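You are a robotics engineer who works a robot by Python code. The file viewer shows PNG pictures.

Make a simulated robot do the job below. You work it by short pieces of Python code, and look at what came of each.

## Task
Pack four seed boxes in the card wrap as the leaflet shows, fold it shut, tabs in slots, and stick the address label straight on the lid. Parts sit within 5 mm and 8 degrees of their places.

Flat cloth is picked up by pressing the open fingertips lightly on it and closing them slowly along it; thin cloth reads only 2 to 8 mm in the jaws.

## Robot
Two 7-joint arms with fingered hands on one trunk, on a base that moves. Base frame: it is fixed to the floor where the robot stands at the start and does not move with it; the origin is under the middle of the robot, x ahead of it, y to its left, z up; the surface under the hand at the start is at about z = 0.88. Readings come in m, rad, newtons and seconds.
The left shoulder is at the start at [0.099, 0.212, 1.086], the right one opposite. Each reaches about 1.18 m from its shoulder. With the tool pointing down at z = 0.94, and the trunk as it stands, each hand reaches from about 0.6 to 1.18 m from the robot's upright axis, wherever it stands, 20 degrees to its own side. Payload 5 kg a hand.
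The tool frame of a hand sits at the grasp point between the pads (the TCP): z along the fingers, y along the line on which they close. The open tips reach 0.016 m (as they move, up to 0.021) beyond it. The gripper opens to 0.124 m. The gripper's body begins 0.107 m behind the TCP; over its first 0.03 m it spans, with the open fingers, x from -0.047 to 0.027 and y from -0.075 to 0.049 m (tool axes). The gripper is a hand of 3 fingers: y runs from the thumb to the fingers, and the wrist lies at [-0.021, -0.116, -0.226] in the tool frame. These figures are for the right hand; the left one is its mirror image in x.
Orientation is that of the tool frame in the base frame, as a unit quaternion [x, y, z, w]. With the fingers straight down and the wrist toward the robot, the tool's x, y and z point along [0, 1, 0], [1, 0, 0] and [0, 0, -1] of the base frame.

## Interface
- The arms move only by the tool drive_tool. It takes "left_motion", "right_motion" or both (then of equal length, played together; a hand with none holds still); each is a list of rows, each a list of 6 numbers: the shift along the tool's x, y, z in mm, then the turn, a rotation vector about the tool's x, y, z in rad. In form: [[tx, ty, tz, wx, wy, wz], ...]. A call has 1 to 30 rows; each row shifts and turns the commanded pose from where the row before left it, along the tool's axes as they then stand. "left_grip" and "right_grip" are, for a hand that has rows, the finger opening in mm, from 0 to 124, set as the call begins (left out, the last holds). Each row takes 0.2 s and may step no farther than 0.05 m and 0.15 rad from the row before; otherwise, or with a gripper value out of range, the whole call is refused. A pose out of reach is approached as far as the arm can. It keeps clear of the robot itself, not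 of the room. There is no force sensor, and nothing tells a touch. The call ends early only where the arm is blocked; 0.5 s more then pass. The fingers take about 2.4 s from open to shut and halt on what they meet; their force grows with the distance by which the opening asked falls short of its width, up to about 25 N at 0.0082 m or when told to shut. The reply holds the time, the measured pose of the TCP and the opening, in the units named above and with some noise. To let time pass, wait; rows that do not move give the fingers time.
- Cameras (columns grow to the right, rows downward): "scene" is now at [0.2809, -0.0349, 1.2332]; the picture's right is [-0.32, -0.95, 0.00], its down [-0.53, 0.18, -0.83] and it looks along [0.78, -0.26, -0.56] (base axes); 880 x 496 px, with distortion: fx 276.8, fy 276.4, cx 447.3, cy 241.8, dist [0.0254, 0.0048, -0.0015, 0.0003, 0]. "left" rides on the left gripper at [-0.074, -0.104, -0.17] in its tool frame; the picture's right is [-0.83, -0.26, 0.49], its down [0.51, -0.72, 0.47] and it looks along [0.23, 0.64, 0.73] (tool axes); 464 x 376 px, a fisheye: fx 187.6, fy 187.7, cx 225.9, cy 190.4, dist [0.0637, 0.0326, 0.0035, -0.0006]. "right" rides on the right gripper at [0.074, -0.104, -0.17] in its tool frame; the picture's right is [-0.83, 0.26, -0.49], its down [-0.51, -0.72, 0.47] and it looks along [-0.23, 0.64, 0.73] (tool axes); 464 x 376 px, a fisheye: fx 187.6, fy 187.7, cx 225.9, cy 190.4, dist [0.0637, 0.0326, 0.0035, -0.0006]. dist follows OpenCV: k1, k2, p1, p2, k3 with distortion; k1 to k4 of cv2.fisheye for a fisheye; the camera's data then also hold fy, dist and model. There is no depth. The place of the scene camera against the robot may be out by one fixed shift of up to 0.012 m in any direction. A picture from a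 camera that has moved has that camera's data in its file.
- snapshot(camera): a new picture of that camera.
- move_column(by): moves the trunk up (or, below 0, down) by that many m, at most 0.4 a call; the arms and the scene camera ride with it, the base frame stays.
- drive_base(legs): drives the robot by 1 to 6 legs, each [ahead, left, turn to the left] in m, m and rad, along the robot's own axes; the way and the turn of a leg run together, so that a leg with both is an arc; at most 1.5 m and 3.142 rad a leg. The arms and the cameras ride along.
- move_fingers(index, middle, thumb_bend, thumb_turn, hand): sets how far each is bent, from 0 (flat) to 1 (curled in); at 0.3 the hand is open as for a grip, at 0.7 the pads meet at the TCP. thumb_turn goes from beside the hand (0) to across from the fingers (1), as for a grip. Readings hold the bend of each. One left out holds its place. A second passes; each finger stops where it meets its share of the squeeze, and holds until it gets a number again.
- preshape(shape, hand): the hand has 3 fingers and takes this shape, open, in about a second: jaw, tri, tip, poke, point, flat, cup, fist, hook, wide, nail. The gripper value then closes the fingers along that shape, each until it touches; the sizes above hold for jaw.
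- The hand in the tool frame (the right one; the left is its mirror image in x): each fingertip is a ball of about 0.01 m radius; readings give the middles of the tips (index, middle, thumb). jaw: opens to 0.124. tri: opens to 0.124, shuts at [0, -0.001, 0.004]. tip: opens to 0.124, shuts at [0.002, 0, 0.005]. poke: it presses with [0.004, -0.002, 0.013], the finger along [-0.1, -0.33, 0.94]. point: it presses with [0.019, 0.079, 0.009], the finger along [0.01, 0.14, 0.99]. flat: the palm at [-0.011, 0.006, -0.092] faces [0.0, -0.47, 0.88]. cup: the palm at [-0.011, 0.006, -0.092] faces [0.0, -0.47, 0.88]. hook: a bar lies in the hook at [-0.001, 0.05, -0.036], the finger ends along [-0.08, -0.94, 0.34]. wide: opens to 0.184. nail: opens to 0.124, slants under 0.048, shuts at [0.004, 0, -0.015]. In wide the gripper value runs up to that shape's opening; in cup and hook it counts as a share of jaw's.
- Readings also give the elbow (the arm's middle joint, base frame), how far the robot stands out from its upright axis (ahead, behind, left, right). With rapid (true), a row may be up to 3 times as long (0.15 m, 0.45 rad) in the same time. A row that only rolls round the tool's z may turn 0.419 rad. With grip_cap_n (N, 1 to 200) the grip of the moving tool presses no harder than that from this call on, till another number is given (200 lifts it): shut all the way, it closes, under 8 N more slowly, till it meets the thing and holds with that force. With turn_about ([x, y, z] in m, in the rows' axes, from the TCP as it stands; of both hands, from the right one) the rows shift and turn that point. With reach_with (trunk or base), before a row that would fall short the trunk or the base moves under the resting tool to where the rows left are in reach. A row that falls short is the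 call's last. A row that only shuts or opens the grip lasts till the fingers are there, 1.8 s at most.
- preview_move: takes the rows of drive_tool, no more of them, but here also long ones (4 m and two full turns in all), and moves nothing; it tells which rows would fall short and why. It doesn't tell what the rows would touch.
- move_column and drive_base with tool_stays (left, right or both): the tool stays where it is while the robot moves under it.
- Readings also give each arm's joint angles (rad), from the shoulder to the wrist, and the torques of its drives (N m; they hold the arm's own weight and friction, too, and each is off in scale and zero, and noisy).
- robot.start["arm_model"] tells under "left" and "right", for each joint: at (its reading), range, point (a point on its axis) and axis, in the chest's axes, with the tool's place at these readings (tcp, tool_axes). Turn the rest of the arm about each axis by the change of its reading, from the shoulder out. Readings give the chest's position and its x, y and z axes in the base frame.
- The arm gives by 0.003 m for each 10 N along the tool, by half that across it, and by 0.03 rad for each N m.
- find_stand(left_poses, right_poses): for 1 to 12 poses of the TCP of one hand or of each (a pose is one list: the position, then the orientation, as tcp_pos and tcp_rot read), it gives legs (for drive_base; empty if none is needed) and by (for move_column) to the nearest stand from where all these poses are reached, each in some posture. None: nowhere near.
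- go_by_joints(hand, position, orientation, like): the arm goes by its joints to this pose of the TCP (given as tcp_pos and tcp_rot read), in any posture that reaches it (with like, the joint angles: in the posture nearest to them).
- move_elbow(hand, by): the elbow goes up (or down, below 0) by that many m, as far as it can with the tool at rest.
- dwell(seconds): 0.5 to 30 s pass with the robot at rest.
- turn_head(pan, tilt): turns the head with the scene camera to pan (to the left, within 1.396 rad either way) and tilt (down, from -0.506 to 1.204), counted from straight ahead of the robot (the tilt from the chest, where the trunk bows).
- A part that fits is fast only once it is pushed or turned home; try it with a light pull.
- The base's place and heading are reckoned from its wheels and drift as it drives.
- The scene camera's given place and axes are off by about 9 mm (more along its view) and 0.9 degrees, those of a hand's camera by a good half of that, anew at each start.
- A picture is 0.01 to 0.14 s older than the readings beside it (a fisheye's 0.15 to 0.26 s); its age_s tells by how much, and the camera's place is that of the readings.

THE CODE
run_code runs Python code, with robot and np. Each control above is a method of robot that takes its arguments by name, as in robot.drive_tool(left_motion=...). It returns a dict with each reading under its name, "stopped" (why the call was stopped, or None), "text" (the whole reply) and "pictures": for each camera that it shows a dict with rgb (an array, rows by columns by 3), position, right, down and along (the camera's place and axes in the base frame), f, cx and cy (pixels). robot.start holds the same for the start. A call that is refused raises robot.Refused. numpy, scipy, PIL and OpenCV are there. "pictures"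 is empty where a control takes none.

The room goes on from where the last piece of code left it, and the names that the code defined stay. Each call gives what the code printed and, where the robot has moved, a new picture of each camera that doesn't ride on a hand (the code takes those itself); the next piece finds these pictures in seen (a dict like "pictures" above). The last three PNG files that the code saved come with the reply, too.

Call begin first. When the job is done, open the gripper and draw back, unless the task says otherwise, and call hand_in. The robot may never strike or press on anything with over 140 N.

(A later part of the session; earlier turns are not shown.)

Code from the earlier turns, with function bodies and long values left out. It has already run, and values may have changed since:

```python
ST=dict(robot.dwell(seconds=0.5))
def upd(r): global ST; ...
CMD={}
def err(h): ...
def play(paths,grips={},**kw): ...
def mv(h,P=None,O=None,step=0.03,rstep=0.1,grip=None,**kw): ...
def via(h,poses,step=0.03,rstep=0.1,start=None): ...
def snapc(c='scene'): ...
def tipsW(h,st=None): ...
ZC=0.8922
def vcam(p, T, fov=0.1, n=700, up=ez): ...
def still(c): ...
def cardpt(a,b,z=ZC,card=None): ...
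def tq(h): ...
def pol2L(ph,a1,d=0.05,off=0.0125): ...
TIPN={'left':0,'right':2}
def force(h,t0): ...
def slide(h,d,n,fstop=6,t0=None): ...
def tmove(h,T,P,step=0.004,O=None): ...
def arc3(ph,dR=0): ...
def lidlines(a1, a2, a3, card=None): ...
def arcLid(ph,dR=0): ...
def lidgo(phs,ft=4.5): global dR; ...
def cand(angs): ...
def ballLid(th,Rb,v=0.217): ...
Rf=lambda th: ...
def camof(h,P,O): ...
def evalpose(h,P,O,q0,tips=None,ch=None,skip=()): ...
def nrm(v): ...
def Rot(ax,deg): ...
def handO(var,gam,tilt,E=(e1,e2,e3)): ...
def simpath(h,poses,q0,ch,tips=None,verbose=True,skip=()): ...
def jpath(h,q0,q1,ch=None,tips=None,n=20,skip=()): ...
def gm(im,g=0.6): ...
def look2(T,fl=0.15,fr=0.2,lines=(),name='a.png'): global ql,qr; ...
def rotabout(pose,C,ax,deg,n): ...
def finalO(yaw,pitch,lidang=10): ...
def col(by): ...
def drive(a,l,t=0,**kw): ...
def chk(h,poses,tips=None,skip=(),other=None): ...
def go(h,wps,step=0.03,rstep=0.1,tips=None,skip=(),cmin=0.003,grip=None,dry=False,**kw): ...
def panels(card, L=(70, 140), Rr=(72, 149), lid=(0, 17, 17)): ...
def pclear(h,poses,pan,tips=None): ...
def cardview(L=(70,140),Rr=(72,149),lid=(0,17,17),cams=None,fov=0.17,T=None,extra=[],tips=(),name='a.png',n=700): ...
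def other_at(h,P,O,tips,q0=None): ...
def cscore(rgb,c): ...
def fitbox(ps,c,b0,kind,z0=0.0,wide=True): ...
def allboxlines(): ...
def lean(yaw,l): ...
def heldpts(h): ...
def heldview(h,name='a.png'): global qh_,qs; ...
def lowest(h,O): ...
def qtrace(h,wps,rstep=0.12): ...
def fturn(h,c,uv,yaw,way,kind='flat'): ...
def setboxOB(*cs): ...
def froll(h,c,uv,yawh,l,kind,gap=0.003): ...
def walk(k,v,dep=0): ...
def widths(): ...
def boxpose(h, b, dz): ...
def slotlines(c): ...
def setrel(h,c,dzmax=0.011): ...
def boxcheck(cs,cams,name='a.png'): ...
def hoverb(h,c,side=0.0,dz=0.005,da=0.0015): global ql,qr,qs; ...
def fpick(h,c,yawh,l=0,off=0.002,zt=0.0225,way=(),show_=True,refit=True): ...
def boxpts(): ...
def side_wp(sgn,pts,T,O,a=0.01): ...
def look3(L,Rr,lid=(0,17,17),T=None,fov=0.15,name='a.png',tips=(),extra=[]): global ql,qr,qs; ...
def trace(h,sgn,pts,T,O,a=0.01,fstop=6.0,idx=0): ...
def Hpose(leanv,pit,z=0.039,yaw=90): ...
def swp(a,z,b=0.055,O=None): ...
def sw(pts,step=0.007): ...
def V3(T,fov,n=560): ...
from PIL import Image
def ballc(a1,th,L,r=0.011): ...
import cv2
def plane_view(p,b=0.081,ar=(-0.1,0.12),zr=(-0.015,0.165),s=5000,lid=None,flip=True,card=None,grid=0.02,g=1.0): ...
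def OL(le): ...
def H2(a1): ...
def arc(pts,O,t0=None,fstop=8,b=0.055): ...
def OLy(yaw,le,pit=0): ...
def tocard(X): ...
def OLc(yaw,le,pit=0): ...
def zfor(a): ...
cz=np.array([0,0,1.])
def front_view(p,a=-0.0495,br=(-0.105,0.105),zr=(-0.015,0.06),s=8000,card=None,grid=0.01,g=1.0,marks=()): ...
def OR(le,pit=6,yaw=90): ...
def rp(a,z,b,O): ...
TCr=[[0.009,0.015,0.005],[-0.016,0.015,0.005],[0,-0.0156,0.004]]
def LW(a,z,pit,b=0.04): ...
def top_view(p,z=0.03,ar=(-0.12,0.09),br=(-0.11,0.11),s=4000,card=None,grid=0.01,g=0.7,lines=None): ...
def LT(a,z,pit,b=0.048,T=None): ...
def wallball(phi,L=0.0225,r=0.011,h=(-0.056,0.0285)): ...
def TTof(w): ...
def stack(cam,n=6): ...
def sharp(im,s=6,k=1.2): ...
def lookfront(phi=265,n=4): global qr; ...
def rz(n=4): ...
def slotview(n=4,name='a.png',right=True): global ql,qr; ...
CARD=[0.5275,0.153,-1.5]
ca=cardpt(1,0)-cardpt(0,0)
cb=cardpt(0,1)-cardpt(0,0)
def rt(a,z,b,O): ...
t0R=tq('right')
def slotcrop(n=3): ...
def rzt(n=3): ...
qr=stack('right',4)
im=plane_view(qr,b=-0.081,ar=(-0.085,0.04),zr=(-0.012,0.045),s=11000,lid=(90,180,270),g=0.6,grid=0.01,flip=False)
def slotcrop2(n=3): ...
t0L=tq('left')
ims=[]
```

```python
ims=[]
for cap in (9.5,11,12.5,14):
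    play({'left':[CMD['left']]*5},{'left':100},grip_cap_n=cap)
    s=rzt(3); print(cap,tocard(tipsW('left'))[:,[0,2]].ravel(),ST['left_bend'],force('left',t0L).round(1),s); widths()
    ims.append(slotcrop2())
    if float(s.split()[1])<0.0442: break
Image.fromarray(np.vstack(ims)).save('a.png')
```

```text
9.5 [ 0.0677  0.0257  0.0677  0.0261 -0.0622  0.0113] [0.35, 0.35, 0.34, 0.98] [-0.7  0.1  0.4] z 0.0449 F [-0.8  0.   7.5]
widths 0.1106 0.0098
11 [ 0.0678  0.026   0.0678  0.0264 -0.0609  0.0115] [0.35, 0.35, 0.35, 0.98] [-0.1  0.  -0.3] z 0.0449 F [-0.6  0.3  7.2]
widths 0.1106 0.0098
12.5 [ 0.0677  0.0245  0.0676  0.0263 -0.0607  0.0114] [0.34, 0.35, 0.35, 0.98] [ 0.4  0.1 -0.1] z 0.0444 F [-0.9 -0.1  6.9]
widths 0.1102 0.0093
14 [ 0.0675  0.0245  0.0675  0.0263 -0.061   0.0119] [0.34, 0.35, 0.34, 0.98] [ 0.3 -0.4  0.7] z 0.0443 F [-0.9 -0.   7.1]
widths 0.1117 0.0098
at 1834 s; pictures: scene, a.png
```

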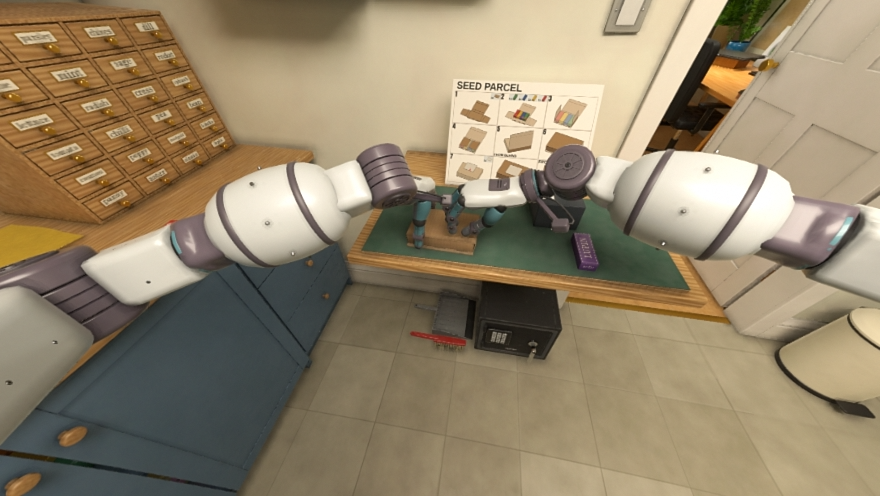

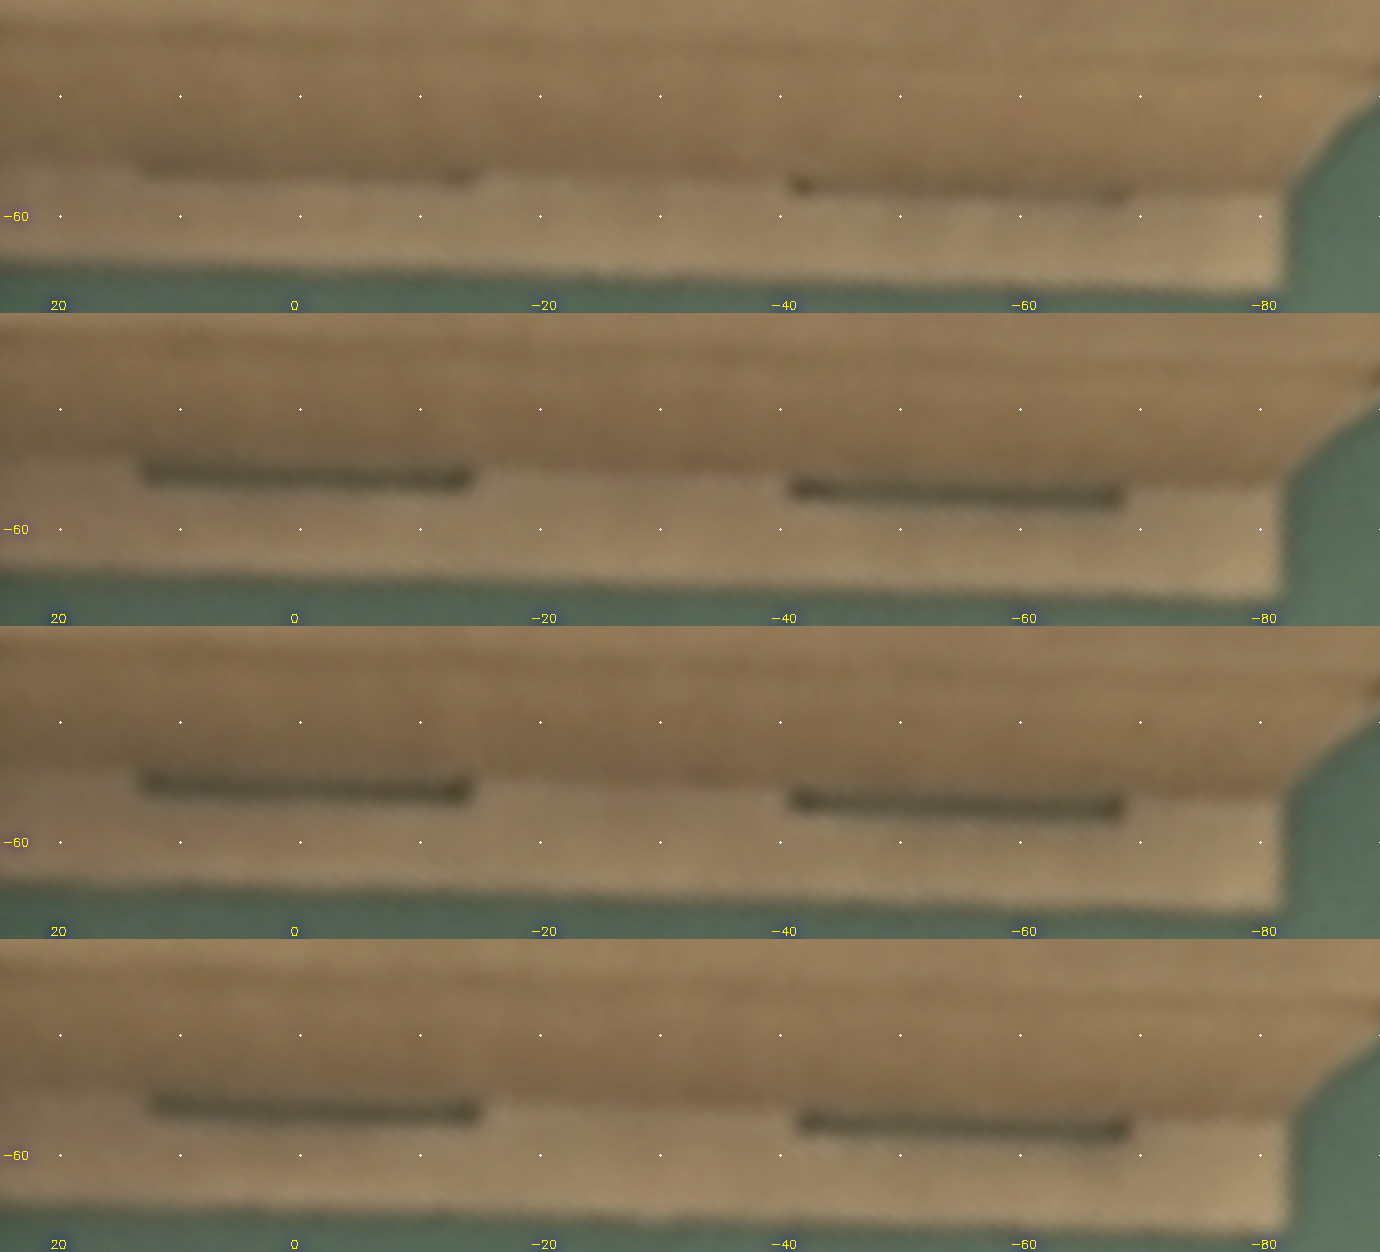

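```python
play({'left':[CMD['left']]*3},{'left':100},grip_cap_n=6)
ims=[slotcrop2()]
for k in range(9):
    mv('right',CMD['right'][0]+[0,0,-0.001]); s=rzt(2); print(s,err('right')[0],ST['right_bend'],'L',tocard(tipsW('left'))[2],force('left',t0L).round(1))
    if force('right',t0R)[2]>21: break
ims.append(slotcrop2())
qr=stack('right',4)
im=plane_view(qr,b=-0.081,ar=(-0.085,0.04),zr=(-0.012,0.045),s=11000,lid=(90,180,270),g=0.6,grid=0.01,flip=False)
ims.append(cv2.resize(sharp(im),(1380,im.shape[0])))
Image.fromarray(np.vstack(ims)).save('a.png')
```

```text
z 0.0439 F [-0.9 -0.7  8.4] [-0.1 -1.4  5.7] [0.66, 0.67, 0.67, 1.0] L [-0.062   0.0477  0.0118] [ 0.9  0.2 -0.1]
z 0.0445 F [-1.2 -0.8  9.7] [ 0.4 -1.   6.5] [0.66, 0.67, 0.67, 1.0] L [-0.062   0.0477  0.0118] [ 1.2 -0.1 -0.1]
z 0.0449 F [-2.  -0.6 10.9] [ 0.3 -1.   7. ] [0.66, 0.67, 0.66, 1.0] L [-0.062   0.0477  0.012 ] [ 1.   0.  -0.5]
z 0.0446 F [-2.  -0.5 12.4] [-0.1 -1.1  8.8] [0.66, 0.67, 0.68, 1.0] L [-0.0611  0.0476  0.0113] [ 0.5  0.4 -0.8]
z 0.0450 F [-1.4 -1.2 14.1] [ 0.1 -1.1  9.2] [0.66, 0.67, 0.65, 1.0] L [-0.061   0.0478  0.0115] [ 0.   0.7 -0.9]
z 0.0450 F [-1.8 -2.2 16.2] [-1.  -1.8 10.5] [0.66, 0.67, 0.67, 1.0] L [-0.0611  0.0478  0.0116] [ 0.5  0.8 -1.5]
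z 0.0451 F [-1.6 -1.7 17.5] [-0.8 -1.8 11. ] [0.66, 0.67, 0.65, 1.0] L [-0.061   0.0476  0.0114] [ 0.5  0.8 -1.5]
z 0.0454 F [-1.9 -2.3 20.1] [-0.6 -1.9 12.4] [0.66, 0.67, 0.67, 1.0] L [-0.0614  0.0469  0.0116] [ 0.9  0.5 -1.7]
z 0.0457 F [-2.1 -2.8 21.8] [ 0.1 -1.8 13.6] [0.66, 0.67, 0.65, 1.0] L [-0.0615  0.0469  0.0116] [ 0.6  0.9 -1.7]
at 1846 s; pictures: scene, a.png
```

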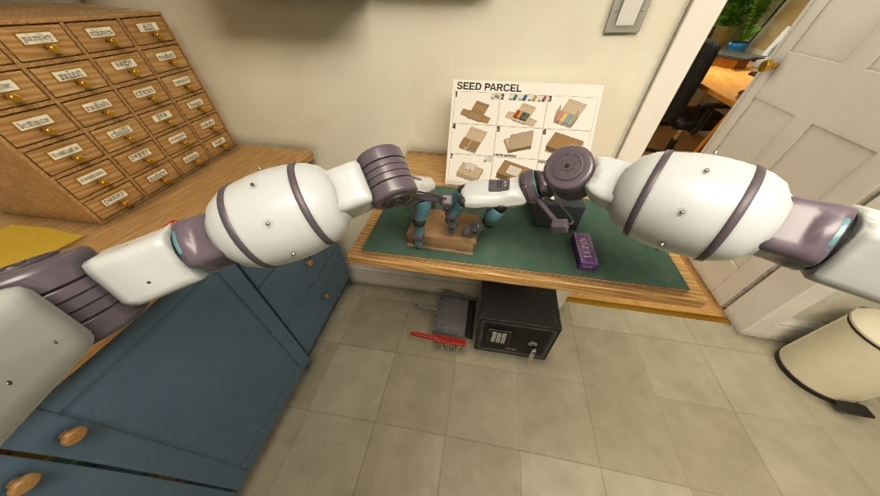

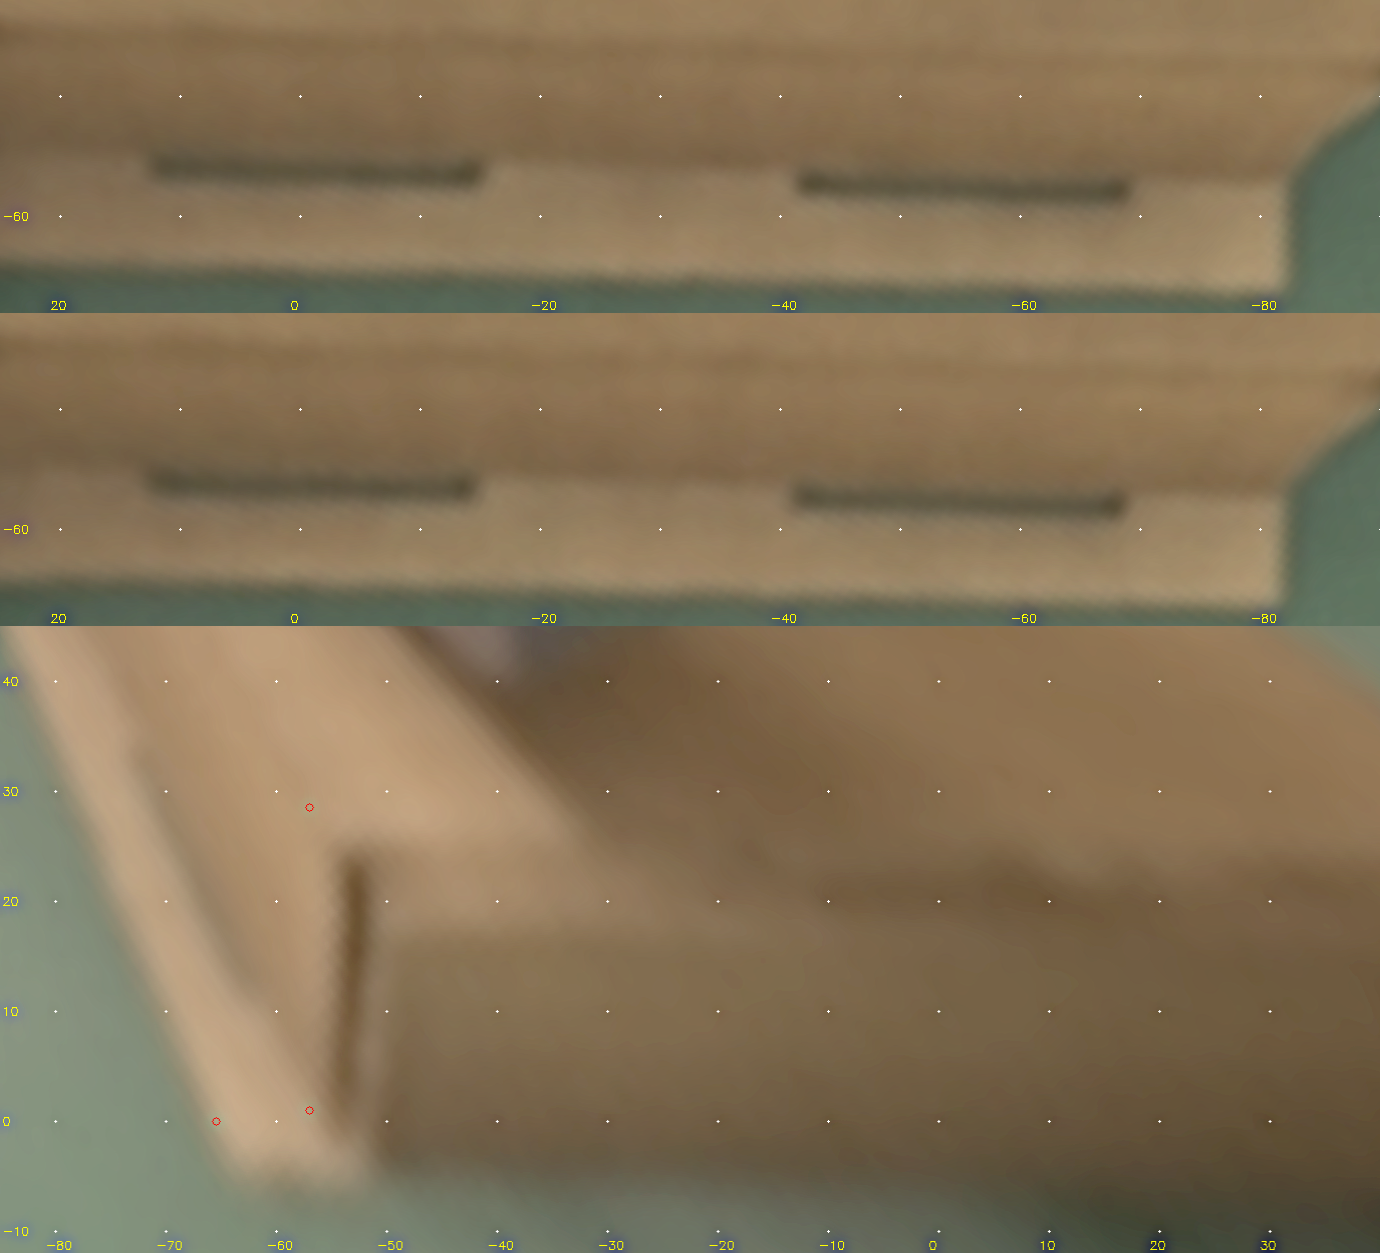

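```python
mv('right',CMD['right'][0]+[0,0,0.016],step=0.003)
CAMR=np.array([0.074,-0.104,-0.17])
def campose(a,b,z,O): return (cardpt(a,b,ZC+z)-O@CAMR,O)
PR,ORr=CMD['right']
for le,pit,cam in ((75,0,(-0.105,-0.15,0.035)),(80,0,(-0.11,-0.15,0.035)),(85,0,(-0.115,-0.15,0.033)),(85,-5,(-0.115,-0.15,0.033))):
    O=OR(le,pit); P,_=campose(*cam,O)
    w=[(PR+0.03*cz-0.03*cb,ORr),(P+0.05*cz-0.02*cb-0.04*ca,OR(50,5)),(P+0.03*cz-0.01*cb,O),(P,O)]
    print(le,tocard(P),end=' '); go('right',w,tips=TCr,dry=True); pclear('right',via('right',w,0.02,0.1),panels(CARD,(85,180),(85,180),(90,180,270)),TCr)
    print('   q6 min',min(abs(q[5]) for q in qtrace('right',via('right',w,0.02,0.1))) if False else '')
```

```text
75 [ 0.0784 -0.046   0.0625] right OK ik 0.0001 marg 0.59 {'table': 0.017, 'other': 0.016} [ 1.62  0.63 -1.46  1.86 -0.06 -0.6  -0.08]
  panels {'Lf': 0.027, 'Rw': 0.022, 'Rf': 0.018, 'back': 0.019, 'lid': 0.017, 'front': 0.024}
   q6 min 
80 [ 0.0703 -0.046   0.0784] right OK ik 0.0001 marg 0.55 {'table': 0.017, 'other': 0.015} [ 1.6   0.64 -1.44  1.9  -0.19 -0.62 -0.04]
  panels {'Rw': 0.022, 'Rf': 0.018, 'lid': 0.017, 'front': 0.024}
   q6 min 
85 [ 0.0608 -0.046   0.0919] right OK ik 0.0001 marg 0.51 {'table': 0.016, 'other': 0.01} [ 1.57  0.65 -1.43  1.93 -0.32 -0.63 -0.01]
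  panels {'Rw': 0.022, 'Rf': 0.018, 'lid': 0.017, 'front': 0.024}
   q6 min 
85 [ 0.0692 -0.0612  0.0912] right OK ik 0.0001 marg 0.51 {'table': 0.016, 'other': 0.024} [ 1.58  0.64 -1.45  1.92 -0.33 -0.73  0.  ]
  panels {'Rw': 0.022, 'Rf': 0.018, 'lid': 0.017, 'front': 0.024}
   q6 min 
at 1848 s; pictures: scene
```

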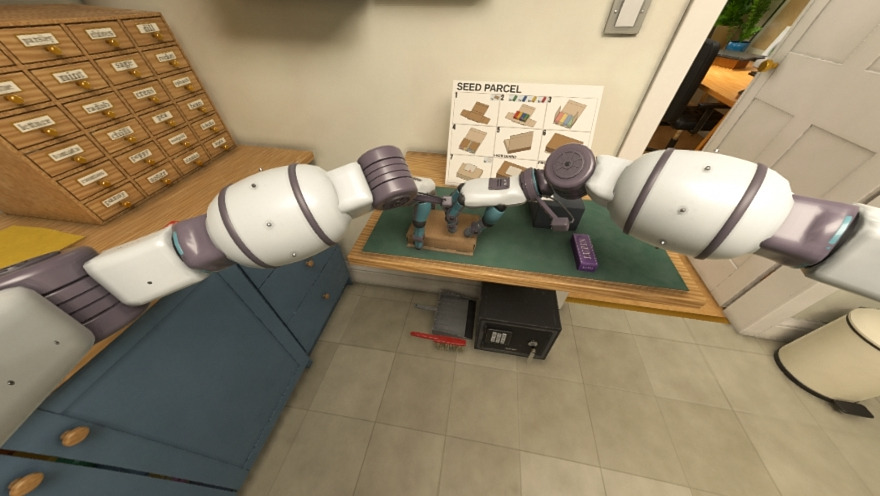

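```python
O=OR(80,-4); P,_=campose(-0.11,-0.148,0.033,O)
w=[(PR+0.03*cz-0.03*cb,ORr),(P+0.05*cz-0.02*cb-0.04*ca,OR(50,0)),(P+0.03*cz-0.01*cb,O),(P,O)]
qtrace('right',w)
go('right',w,tips=TCr,step=0.02,rstep=0.07)
def lookclose(name='a.png',n=5):
    global qr
    qr=stack('right',n)
    v=vcam(qr,cardpt(-0.058,-0.06,ZC+0.01),0.045,1100)['rgb']
    v=sharp((255*(v/255.)**0.7).astype(np.uint8),6,0.8)
    im=plane_view(qr,b=-0.081,ar=(-0.072,-0.03),zr=(-0.01,0.04),s=18000,lid=(90,180,270),g=0.6,grid=0.005,flip=False)
    Image.fromarray(np.hstack([v[100:100+im.shape[0]],sharp(im,8,0.8)])).save(name); print(tocard(qr['position']))
lookclose()
```

```text
min|q6| 0.41 err 0.0001 marg 0.55 [ 1.69  0.63 -1.56  1.89 -0.24 -0.71  0.08]
right OK ik 0.0002 marg 0.55 {'table': 0.015, 'other': 0.022} [ 1.66  0.63 -1.53  1.89 -0.23 -0.71  0.05]
[-0.1171 -0.1552  0.0303]
at 1854 s; pictures: scene, a.png
```

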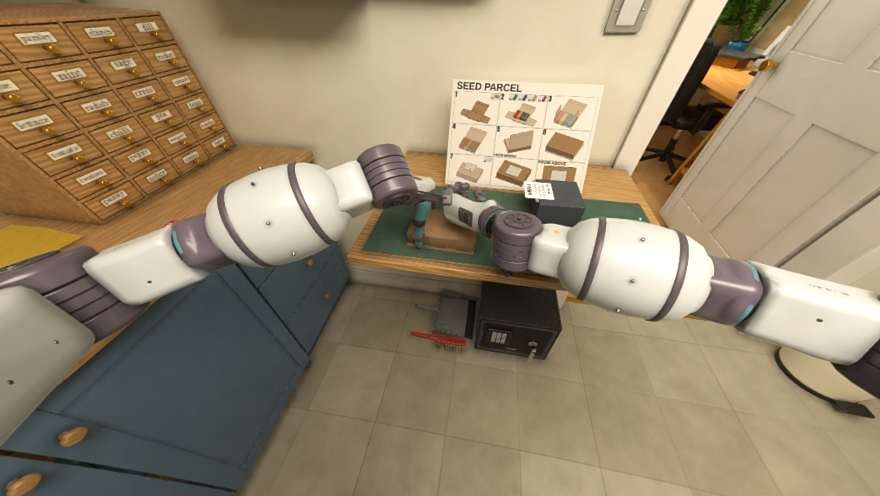

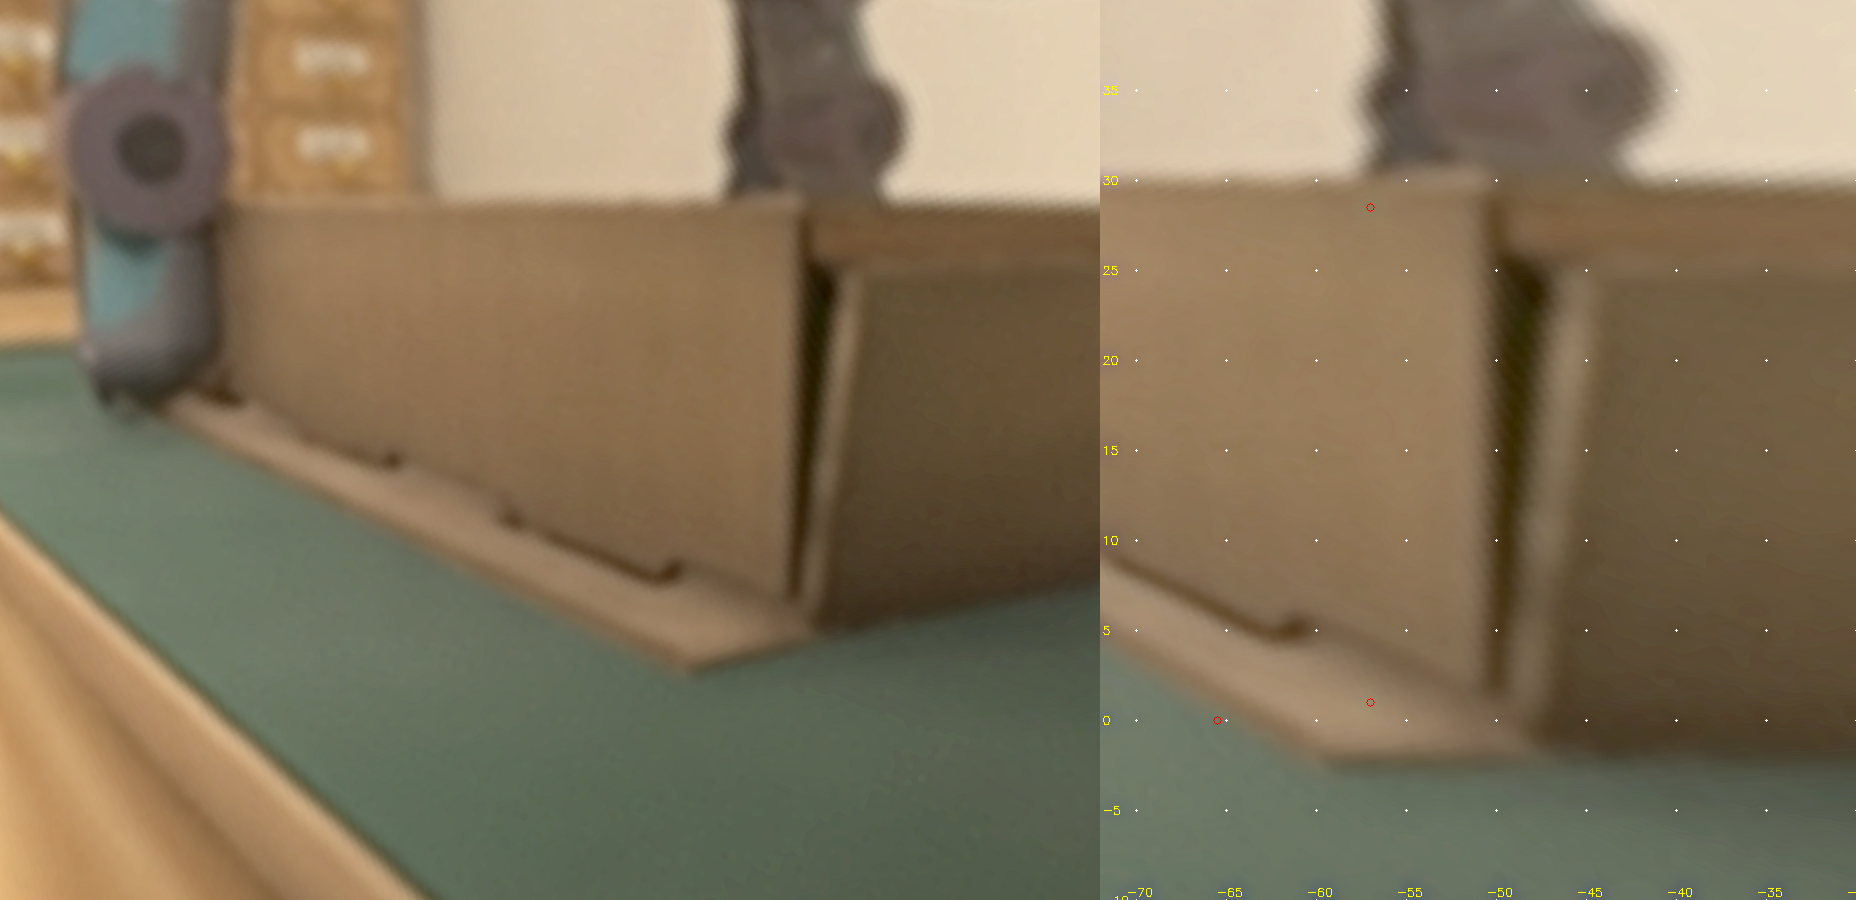

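```python
def closecrop(n=4):
    p=stack('right',n); v=vcam(p,cardpt(-0.056,-0.062,ZC+0.012),0.036,900)['rgb']
    return sharp((255*(v/255.)**0.7).astype(np.uint8),6,0.8)[130:800]
ims=[closecrop()]
play({'left':[CMD['left']]*4},{'left':116},grip_cap_n=4); print(tocard(tipsW('left'))[:,[0,2]].ravel())
play({'left':[CMD['left']]*4},{'left':122},grip_cap_n=4); print(tocard(tipsW('left'))[:,[0,2]].ravel())
ims.append(closecrop())
play({'left':[CMD['left']]*4},{'left':136},grip_cap_n=200); print(tocard(tipsW('left'))[:,[0,2]].ravel())
ims.append(closecrop()); upd(robot.dwell(seconds=5)); ims.append(closecrop())
Image.fromarray(np.vstack([np.hstack(ims[:2]),np.hstack(ims[2:])])).save('a.png')
Image.fromarray(slotcrop2()).save('b.png')
```

```text
[ 0.0714  0.0261  0.0691  0.0249 -0.066   0.0127]
[ 0.0729  0.0267  0.0723  0.0262 -0.0685  0.0129]
[ 0.0749  0.0282  0.0793  0.0305 -0.0746  0.0152]
at 1868 s; pictures: scene, a.png, b.png
```

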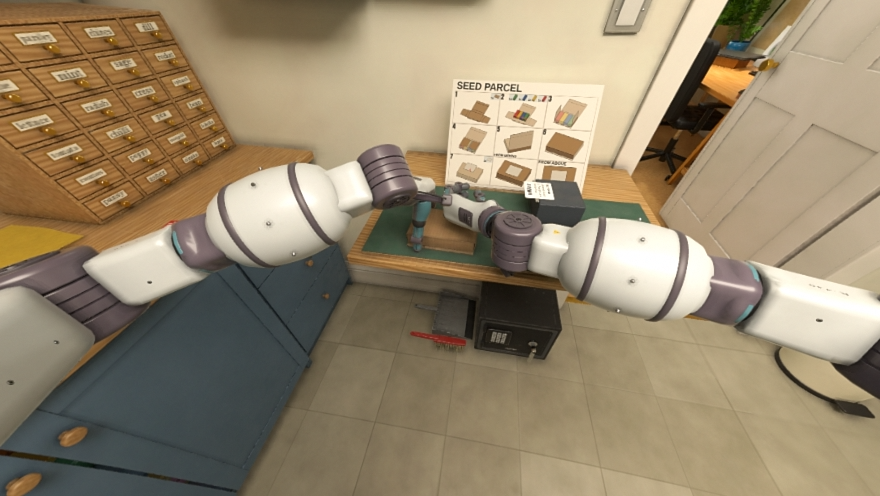

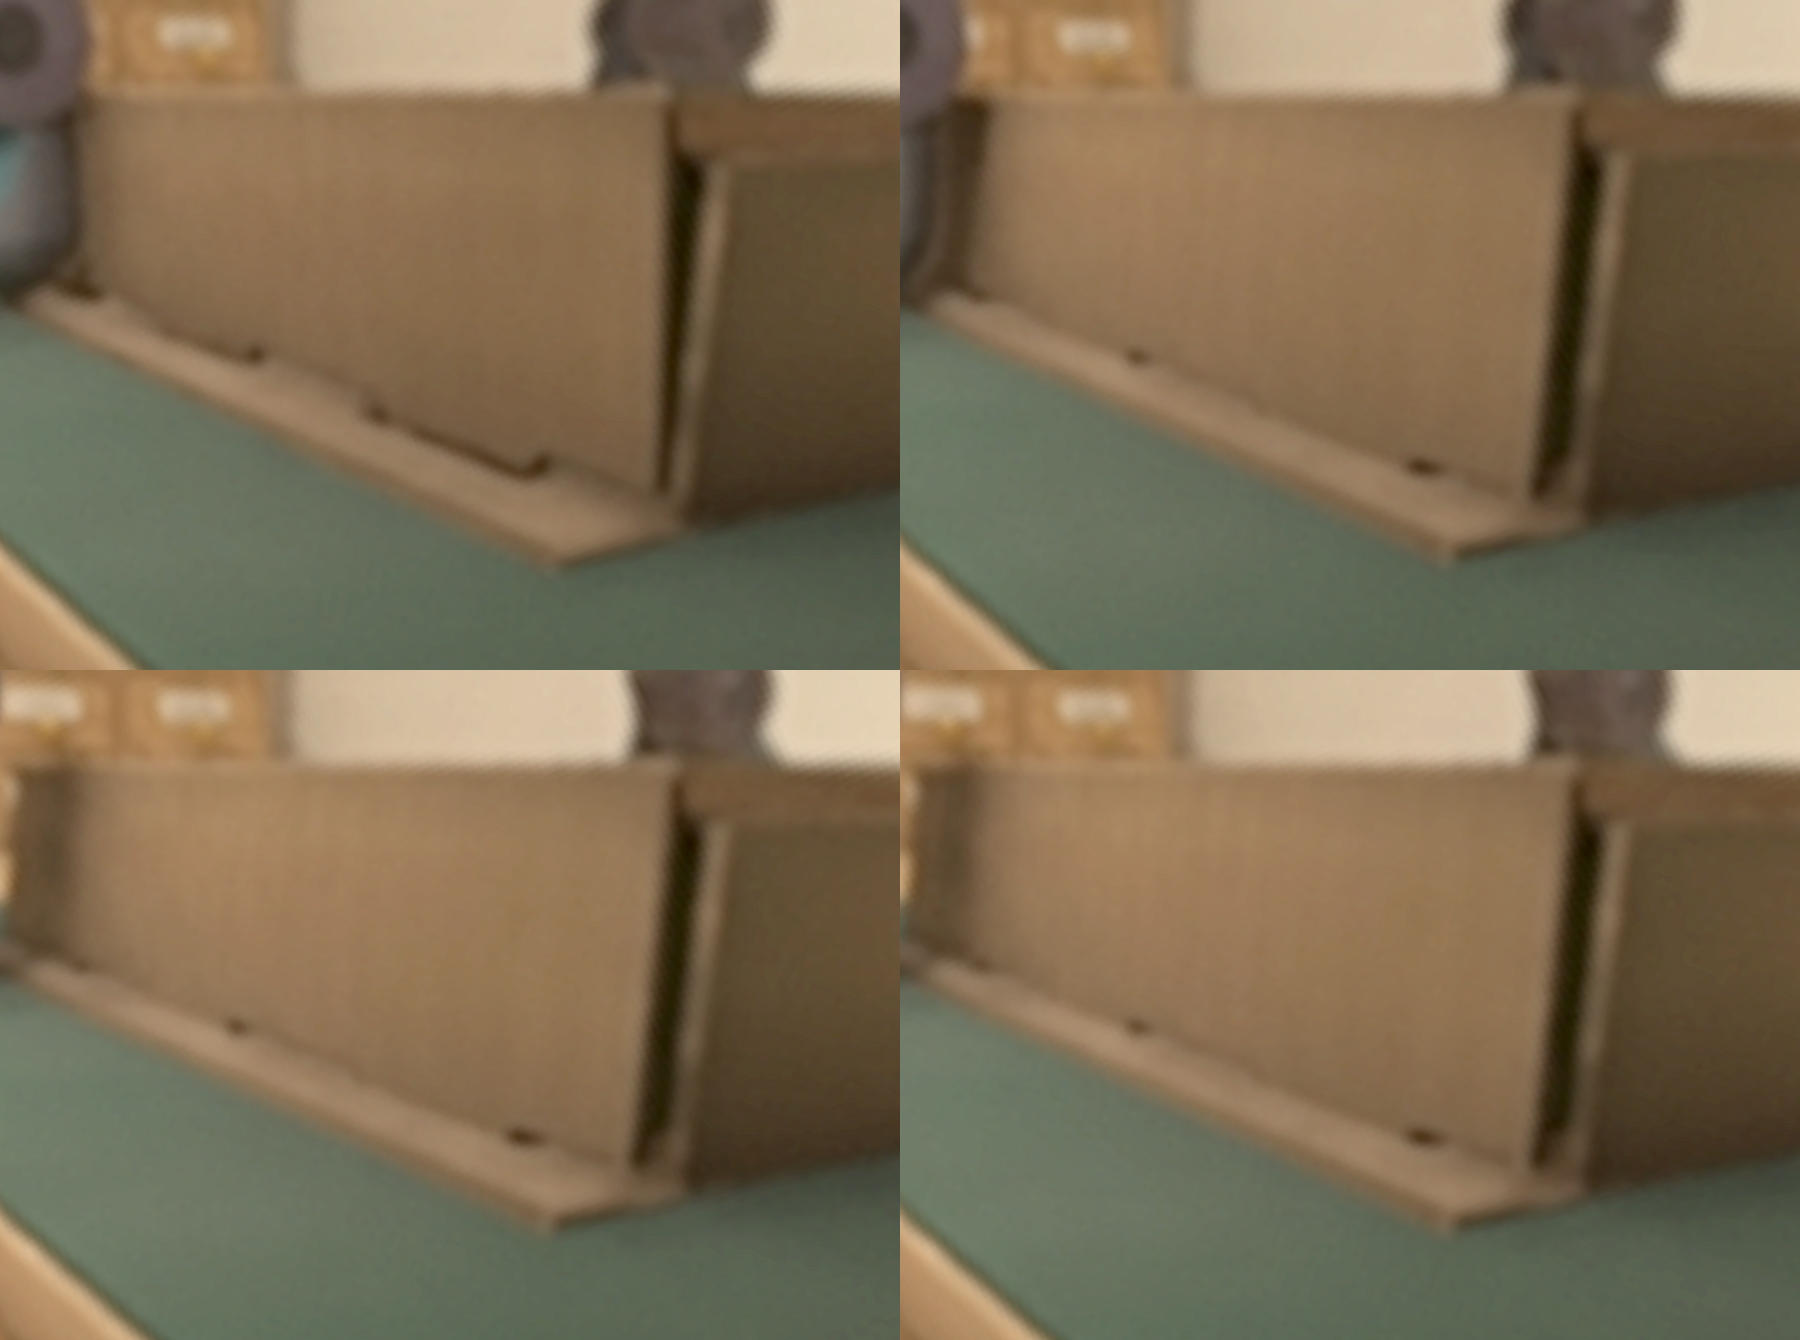

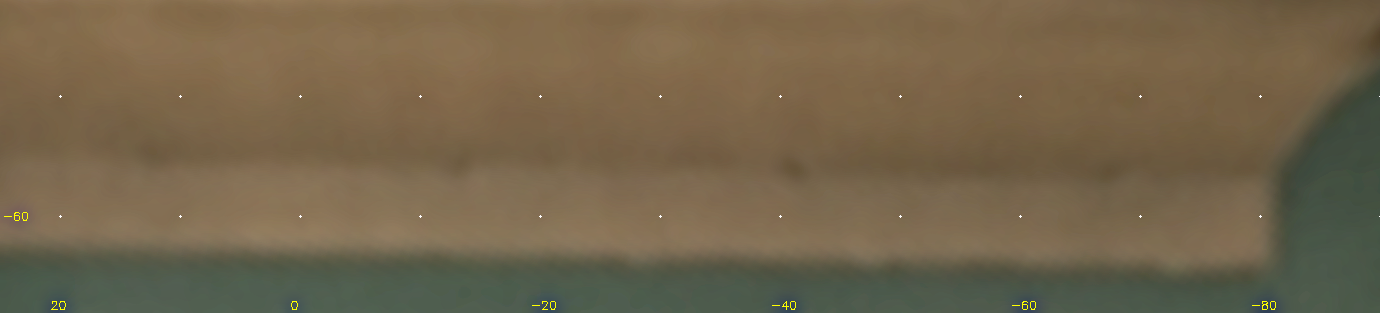

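```python
TW=[list(t) for t in ST['left_fingertips']]; TTw=np.array(TW[2])
PL,OLl=CMD['left']
go('left',[(PL+0.015*cz-0.001*ca,OLl),(PL+0.04*cz,OLl),LT(-0.042,0.052,8,0.05),LT(-0.042,0.046,8,0.05)],tips=TW,step=0.01,skip=('table',))
ims=[closecrop()]
TIPN['left']=2; t0L=tq('left')
for k in range(16):
    mv('left',CMD['left'][0]+[0,0,-0.0012]); f=force('left',t0L); print(tocard(tipsW('left'))[2],f.round(1),ST['left_bend'][2])
    if f[2]>11: break
ims.append(closecrop())
mv('left',CMD['left'][0]+[0,0,0.016],step=0.003); ims.append(closecrop())
d=cv2.absdiff(ims[0],ims[2]); ims.append(np.clip(d.astype(int)*4,0,255).astype(np.uint8))
Image.fromarray(np.vstack([np.hstack(ims[:2]),np.hstack(ims[2:])])).save('a.png')
```

```text
left OK ik 0.0001 marg 0.52 {'other': 0.023} [ 1.54  0.77 -1.07  1.92  0.61 -1.36  0.99]
[-0.0423  0.0528  0.0473] [-0.2  0.2  0.5] 0.38
[-0.043   0.0514  0.0449] [-0.4  0.5  0.8] 0.38
[-0.0436  0.0512  0.043 ] [-0.6  0.3  0.5] 0.38
[-0.0432  0.05    0.0415] [0.  0.3 0.1] 0.38
[-0.0431  0.0515  0.0411] [-0.3  0.2  0.6] 0.38
[-0.0449  0.0499  0.0419] [0.8 0.1 0.7] 0.38
[-0.0437  0.0517  0.0401] [0.9 0.4 1.8] 0.38
[-0.044   0.0509  0.0388] [1.1 0.5 3.4] 0.38
[-0.0441  0.0509  0.0387] [1.6 0.3 5.5] 0.38
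[-0.0432  0.0499  0.0387] [1.  0.8 6.3] 0.38
[-0.0429  0.0501  0.0385] [2.6 0.8 8.3] 0.37
[-0.0468  0.0513  0.0384] [2.1 1.2 9.9] 0.2
[-0.0469  0.0511  0.0384] [ 2.9  1.3 11.3] 0.19
at 1879 s; pictures: scene, a.png
```

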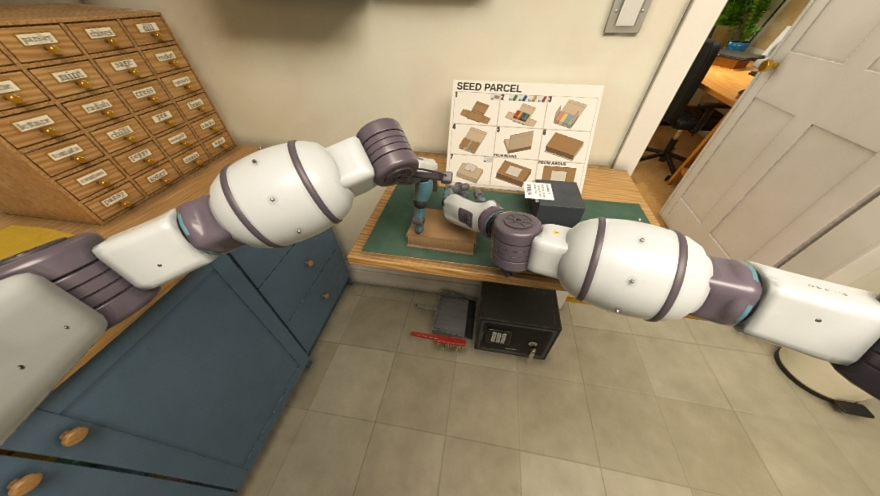

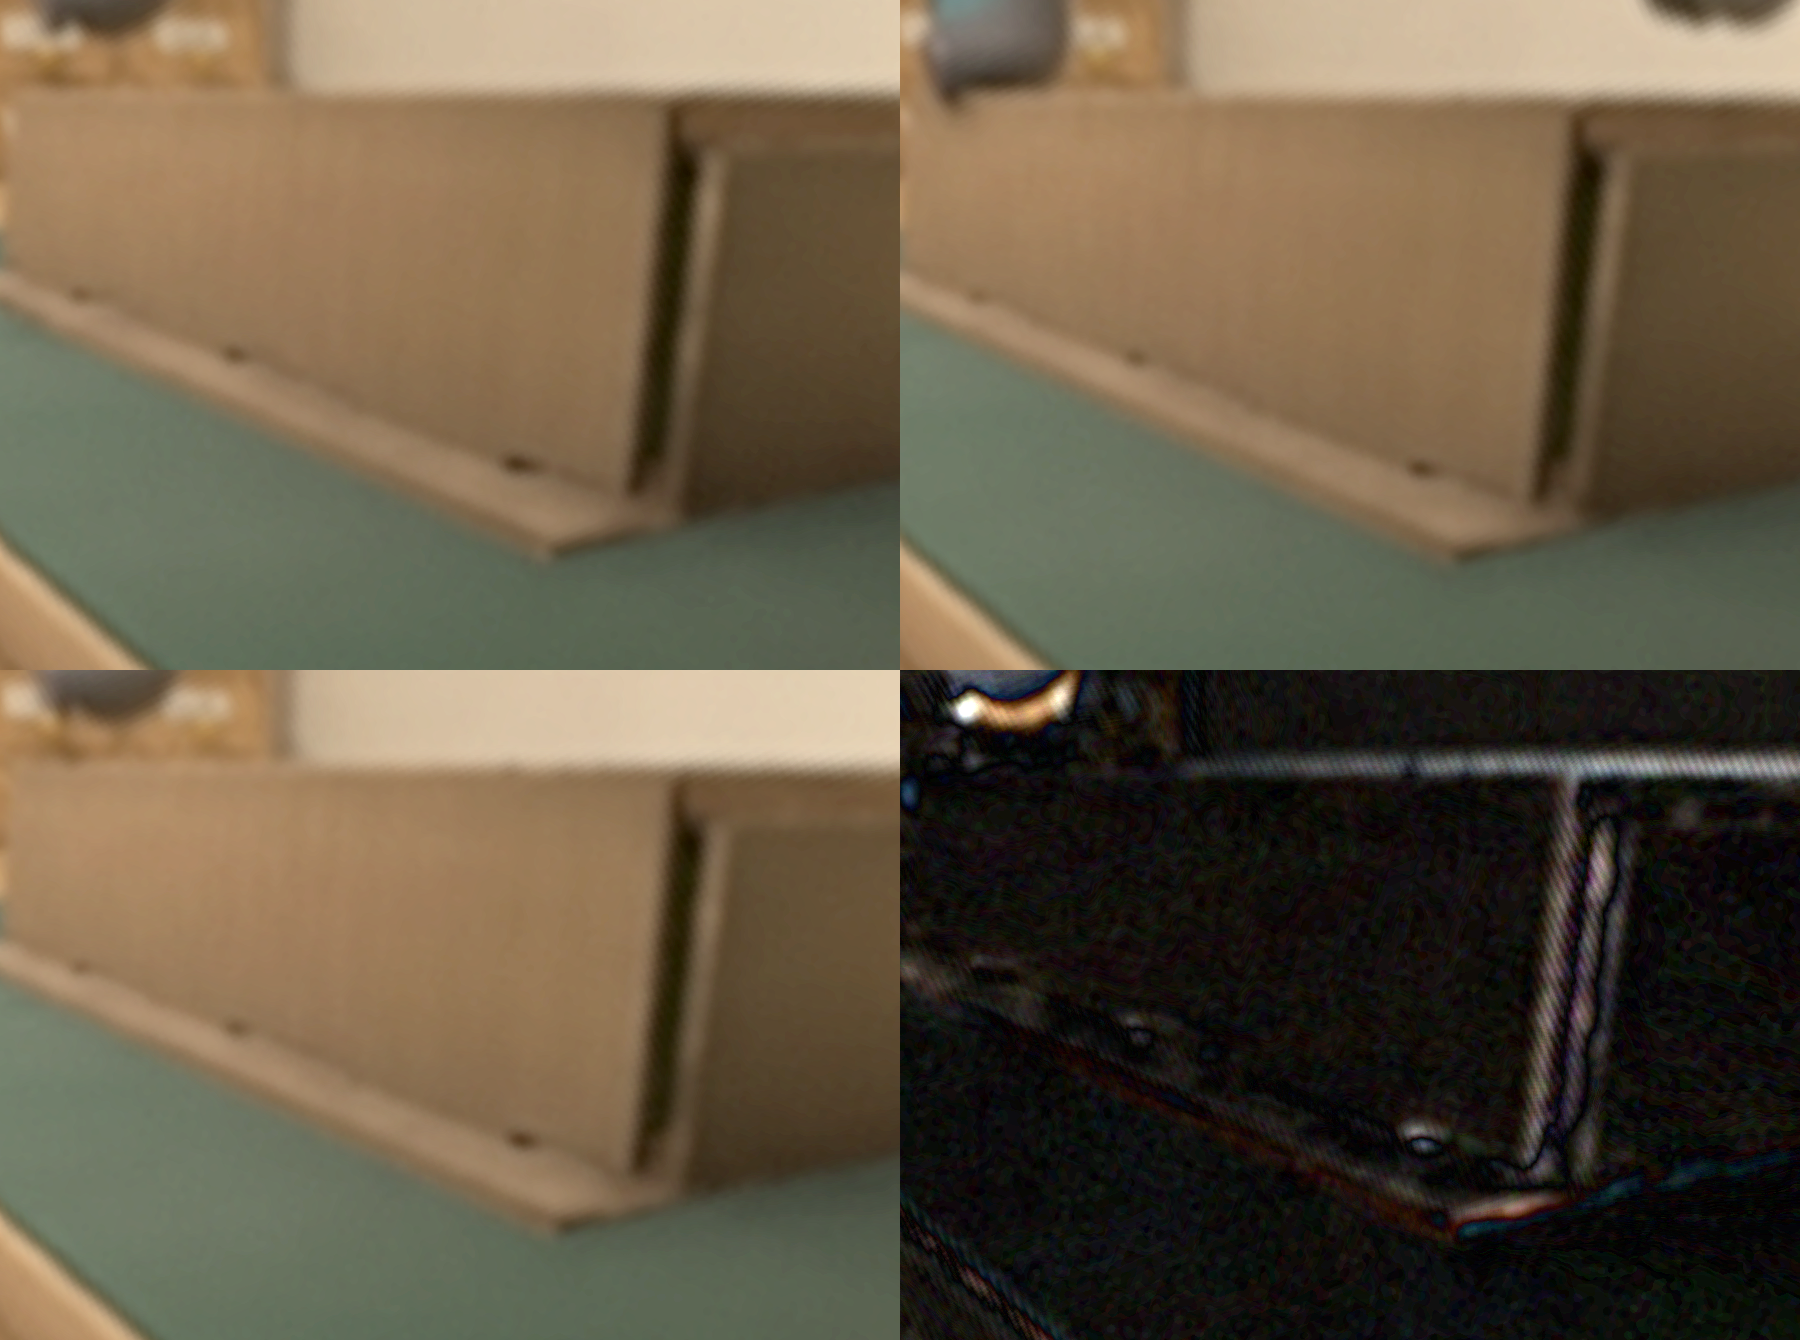

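```python
pref=snapc('right')
def lidh(n=3):
    p=stack('right',n); q=dict(pref); q['rgb']=p['rgb']
    v=vcam(q,cardpt(-0.056,-0.062,ZC+0.012),0.036,900)['rgb'][130:800].astype(float).mean(2)
    def edge(x0,x1,y0,y1):
        pr=v[y0:y1,x0:x1].mean(1); g=np.abs(np.gradient(pr)); g=np.clip(g-0.3*g.max(),0,None); return y0+(g*np.arange(len(g))).sum()/g.sum()
    def vedge(y0,y1,x0,x1):
        pr=v[y0:y1,x0:x1].mean(0); g=np.clip(-np.gradient(pr),0,None); g=np.clip(g-0.3*g.max(),0,None); return x0+(g*np.arange(len(g))).sum()/g.sum()
    return round(edge(560,640,60,125),1),round(edge(740,860,60,115),1),round(edge(20,40,520,620),1),round(vedge(420,460,600,665),1)
print(ST.get('time'),lidh())
for k in range(6):
    upd(robot.dwell(seconds=10)); print(ST.get('time'),lidh())
Image.fromarray(closecrop()).save('a.png')
```

```text
1878.8 (np.float64(95.4), np.float64(96.7), np.float64(573.6), np.float64(637.5))
1888.8 (np.float64(92.2), np.float64(93.0), np.float64(568.9), np.float64(637.8))
1898.8 (np.float64(92.1), np.float64(93.0), np.float64(568.6), np.float64(637.6))
1908.8 (np.float64(92.2), np.float64(93.0), np.float64(568.8), np.float64(637.5))
1918.8 (np.float64(92.2), np.float64(93.0), np.float64(569.3), np.float64(637.7))
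1928.8 (np.float64(92.3), np.float64(93.0), np.float64(568.7), np.float64(637.8))
1938.8 (np.float64(92.9), np.float64(93.1), np.float64(568.9), np.float64(637.5))
at 1939 s; pictures: scene, a.png
```

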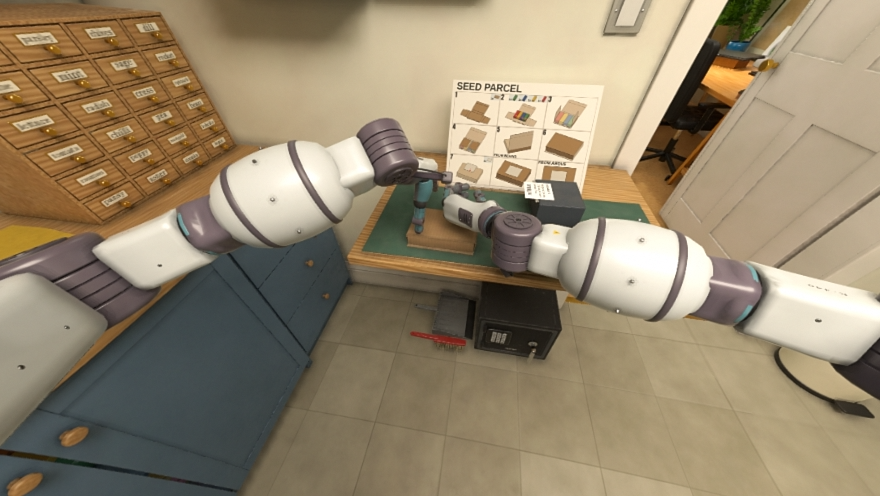

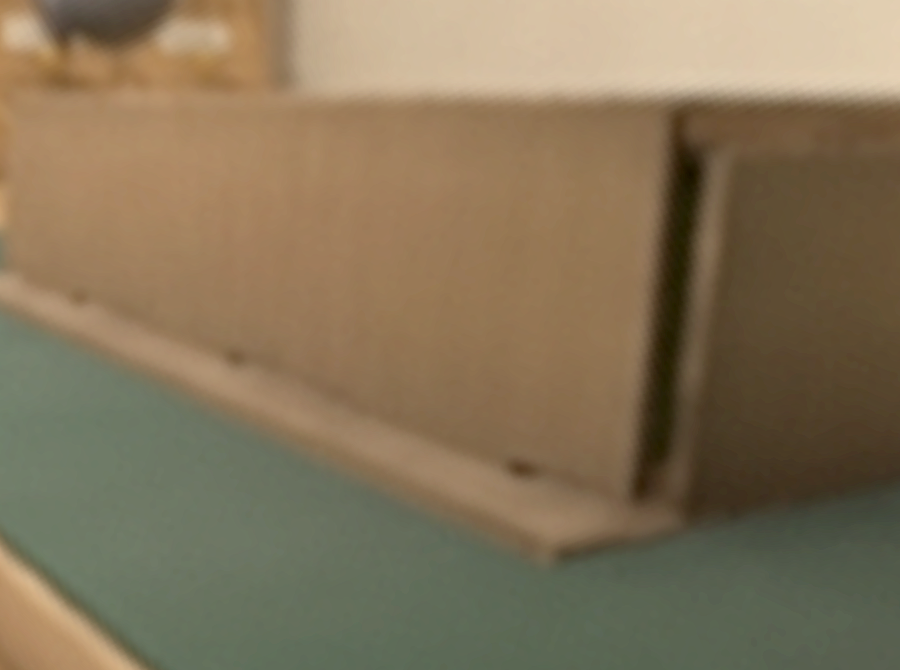

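```python
PL,OLl=CMD['left']
go('left',[(PL+0.05*cz,OLl),(PL+0.13*cz+0.10*cb,OLc(-15,0,0)),(PL+0.17*cz+0.22*cb-0.03*ca,OLc(-25,0,0))],tips=TW,step=0.03)
O=OR(80,-4); views=[]
for bb in (-0.076,0.0,0.088):
    P,_=campose(-0.128,bb,0.033,O); qtrace('right',[(P,O)])
    pclear('right',via('right',[(P,O)],0.02,0.1),panels(CARD,(85,180),(85,180),(90,180,270)),TCr)
    go('right',[(P,O)],tips=TCr,step=0.02); still('right'); views.append(stack('right',4)); print(tocard(views[-1]['position']))
ims=[sharp(front_view(views[2],-0.055,br=(0.035,0.1),zr=(-0.008,0.036),s=14000,grid=0.005,g=0.7),6,0.8),sharp(front_view(views[0],-0.055,br=(-0.1,-0.035),zr=(-0.008,0.036),s=14000,grid=0.005,g=0.7),6,0.8)]
im2=sharp(front_view(views[1],-0.057,br=(-0.065,0.065),zr=(-0.008,0.036),s=14000,grid=0.005,g=0.7),6,0.8)
a=np.hstack(ims); Image.fromarray(np.vstack([a,cv2.resize(im2,(a.shape[1],im2.shape[0]))])).save('a.png')
```

```text
left OK ik 0.0000 marg 0.58 {} [ 1.7   1.07 -0.84  1.71  1.39 -1.36  0.09]
min|q6| 0.75 err 0.0000 marg 0.62 [ 1.67  0.5  -1.55  1.87 -0.22 -0.82  0.03]
  panels {'Lf': 0.029, 'back': 0.027, 'lid': 0.027}
right OK ik 0.0000 marg 0.62 {'table': 0.017} [ 1.67  0.5  -1.55  1.87 -0.22 -0.82  0.03]
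[-0.1351 -0.0843  0.0295]
min|q6| 0.84 err 0.0000 marg 0.67 [ 1.68  0.34 -1.56  1.77 -0.22 -0.88  0.03]
  panels {'Lw': 0.029, 'Lf': 0.029, 'back': 0.027, 'lid': 0.027}
right OK ik 0.0000 marg 0.66 {'table': 0.022} [ 1.68  0.34 -1.56  1.77 -0.22 -0.88  0.03]
[-0.1354 -0.0063  0.0286]
min|q6| 0.89 err 0.0000 marg 0.56 [ 1.68  0.16 -1.56  1.62 -0.21 -0.91  0.02]
  panels {}
right OK ik 0.0000 marg 0.56 {'table': 0.02} [ 1.68  0.16 -1.56  1.62 -0.21 -0.91  0.02]
[-0.1344  0.082   0.0291]
at 1948 s; pictures: scene, a.png
```

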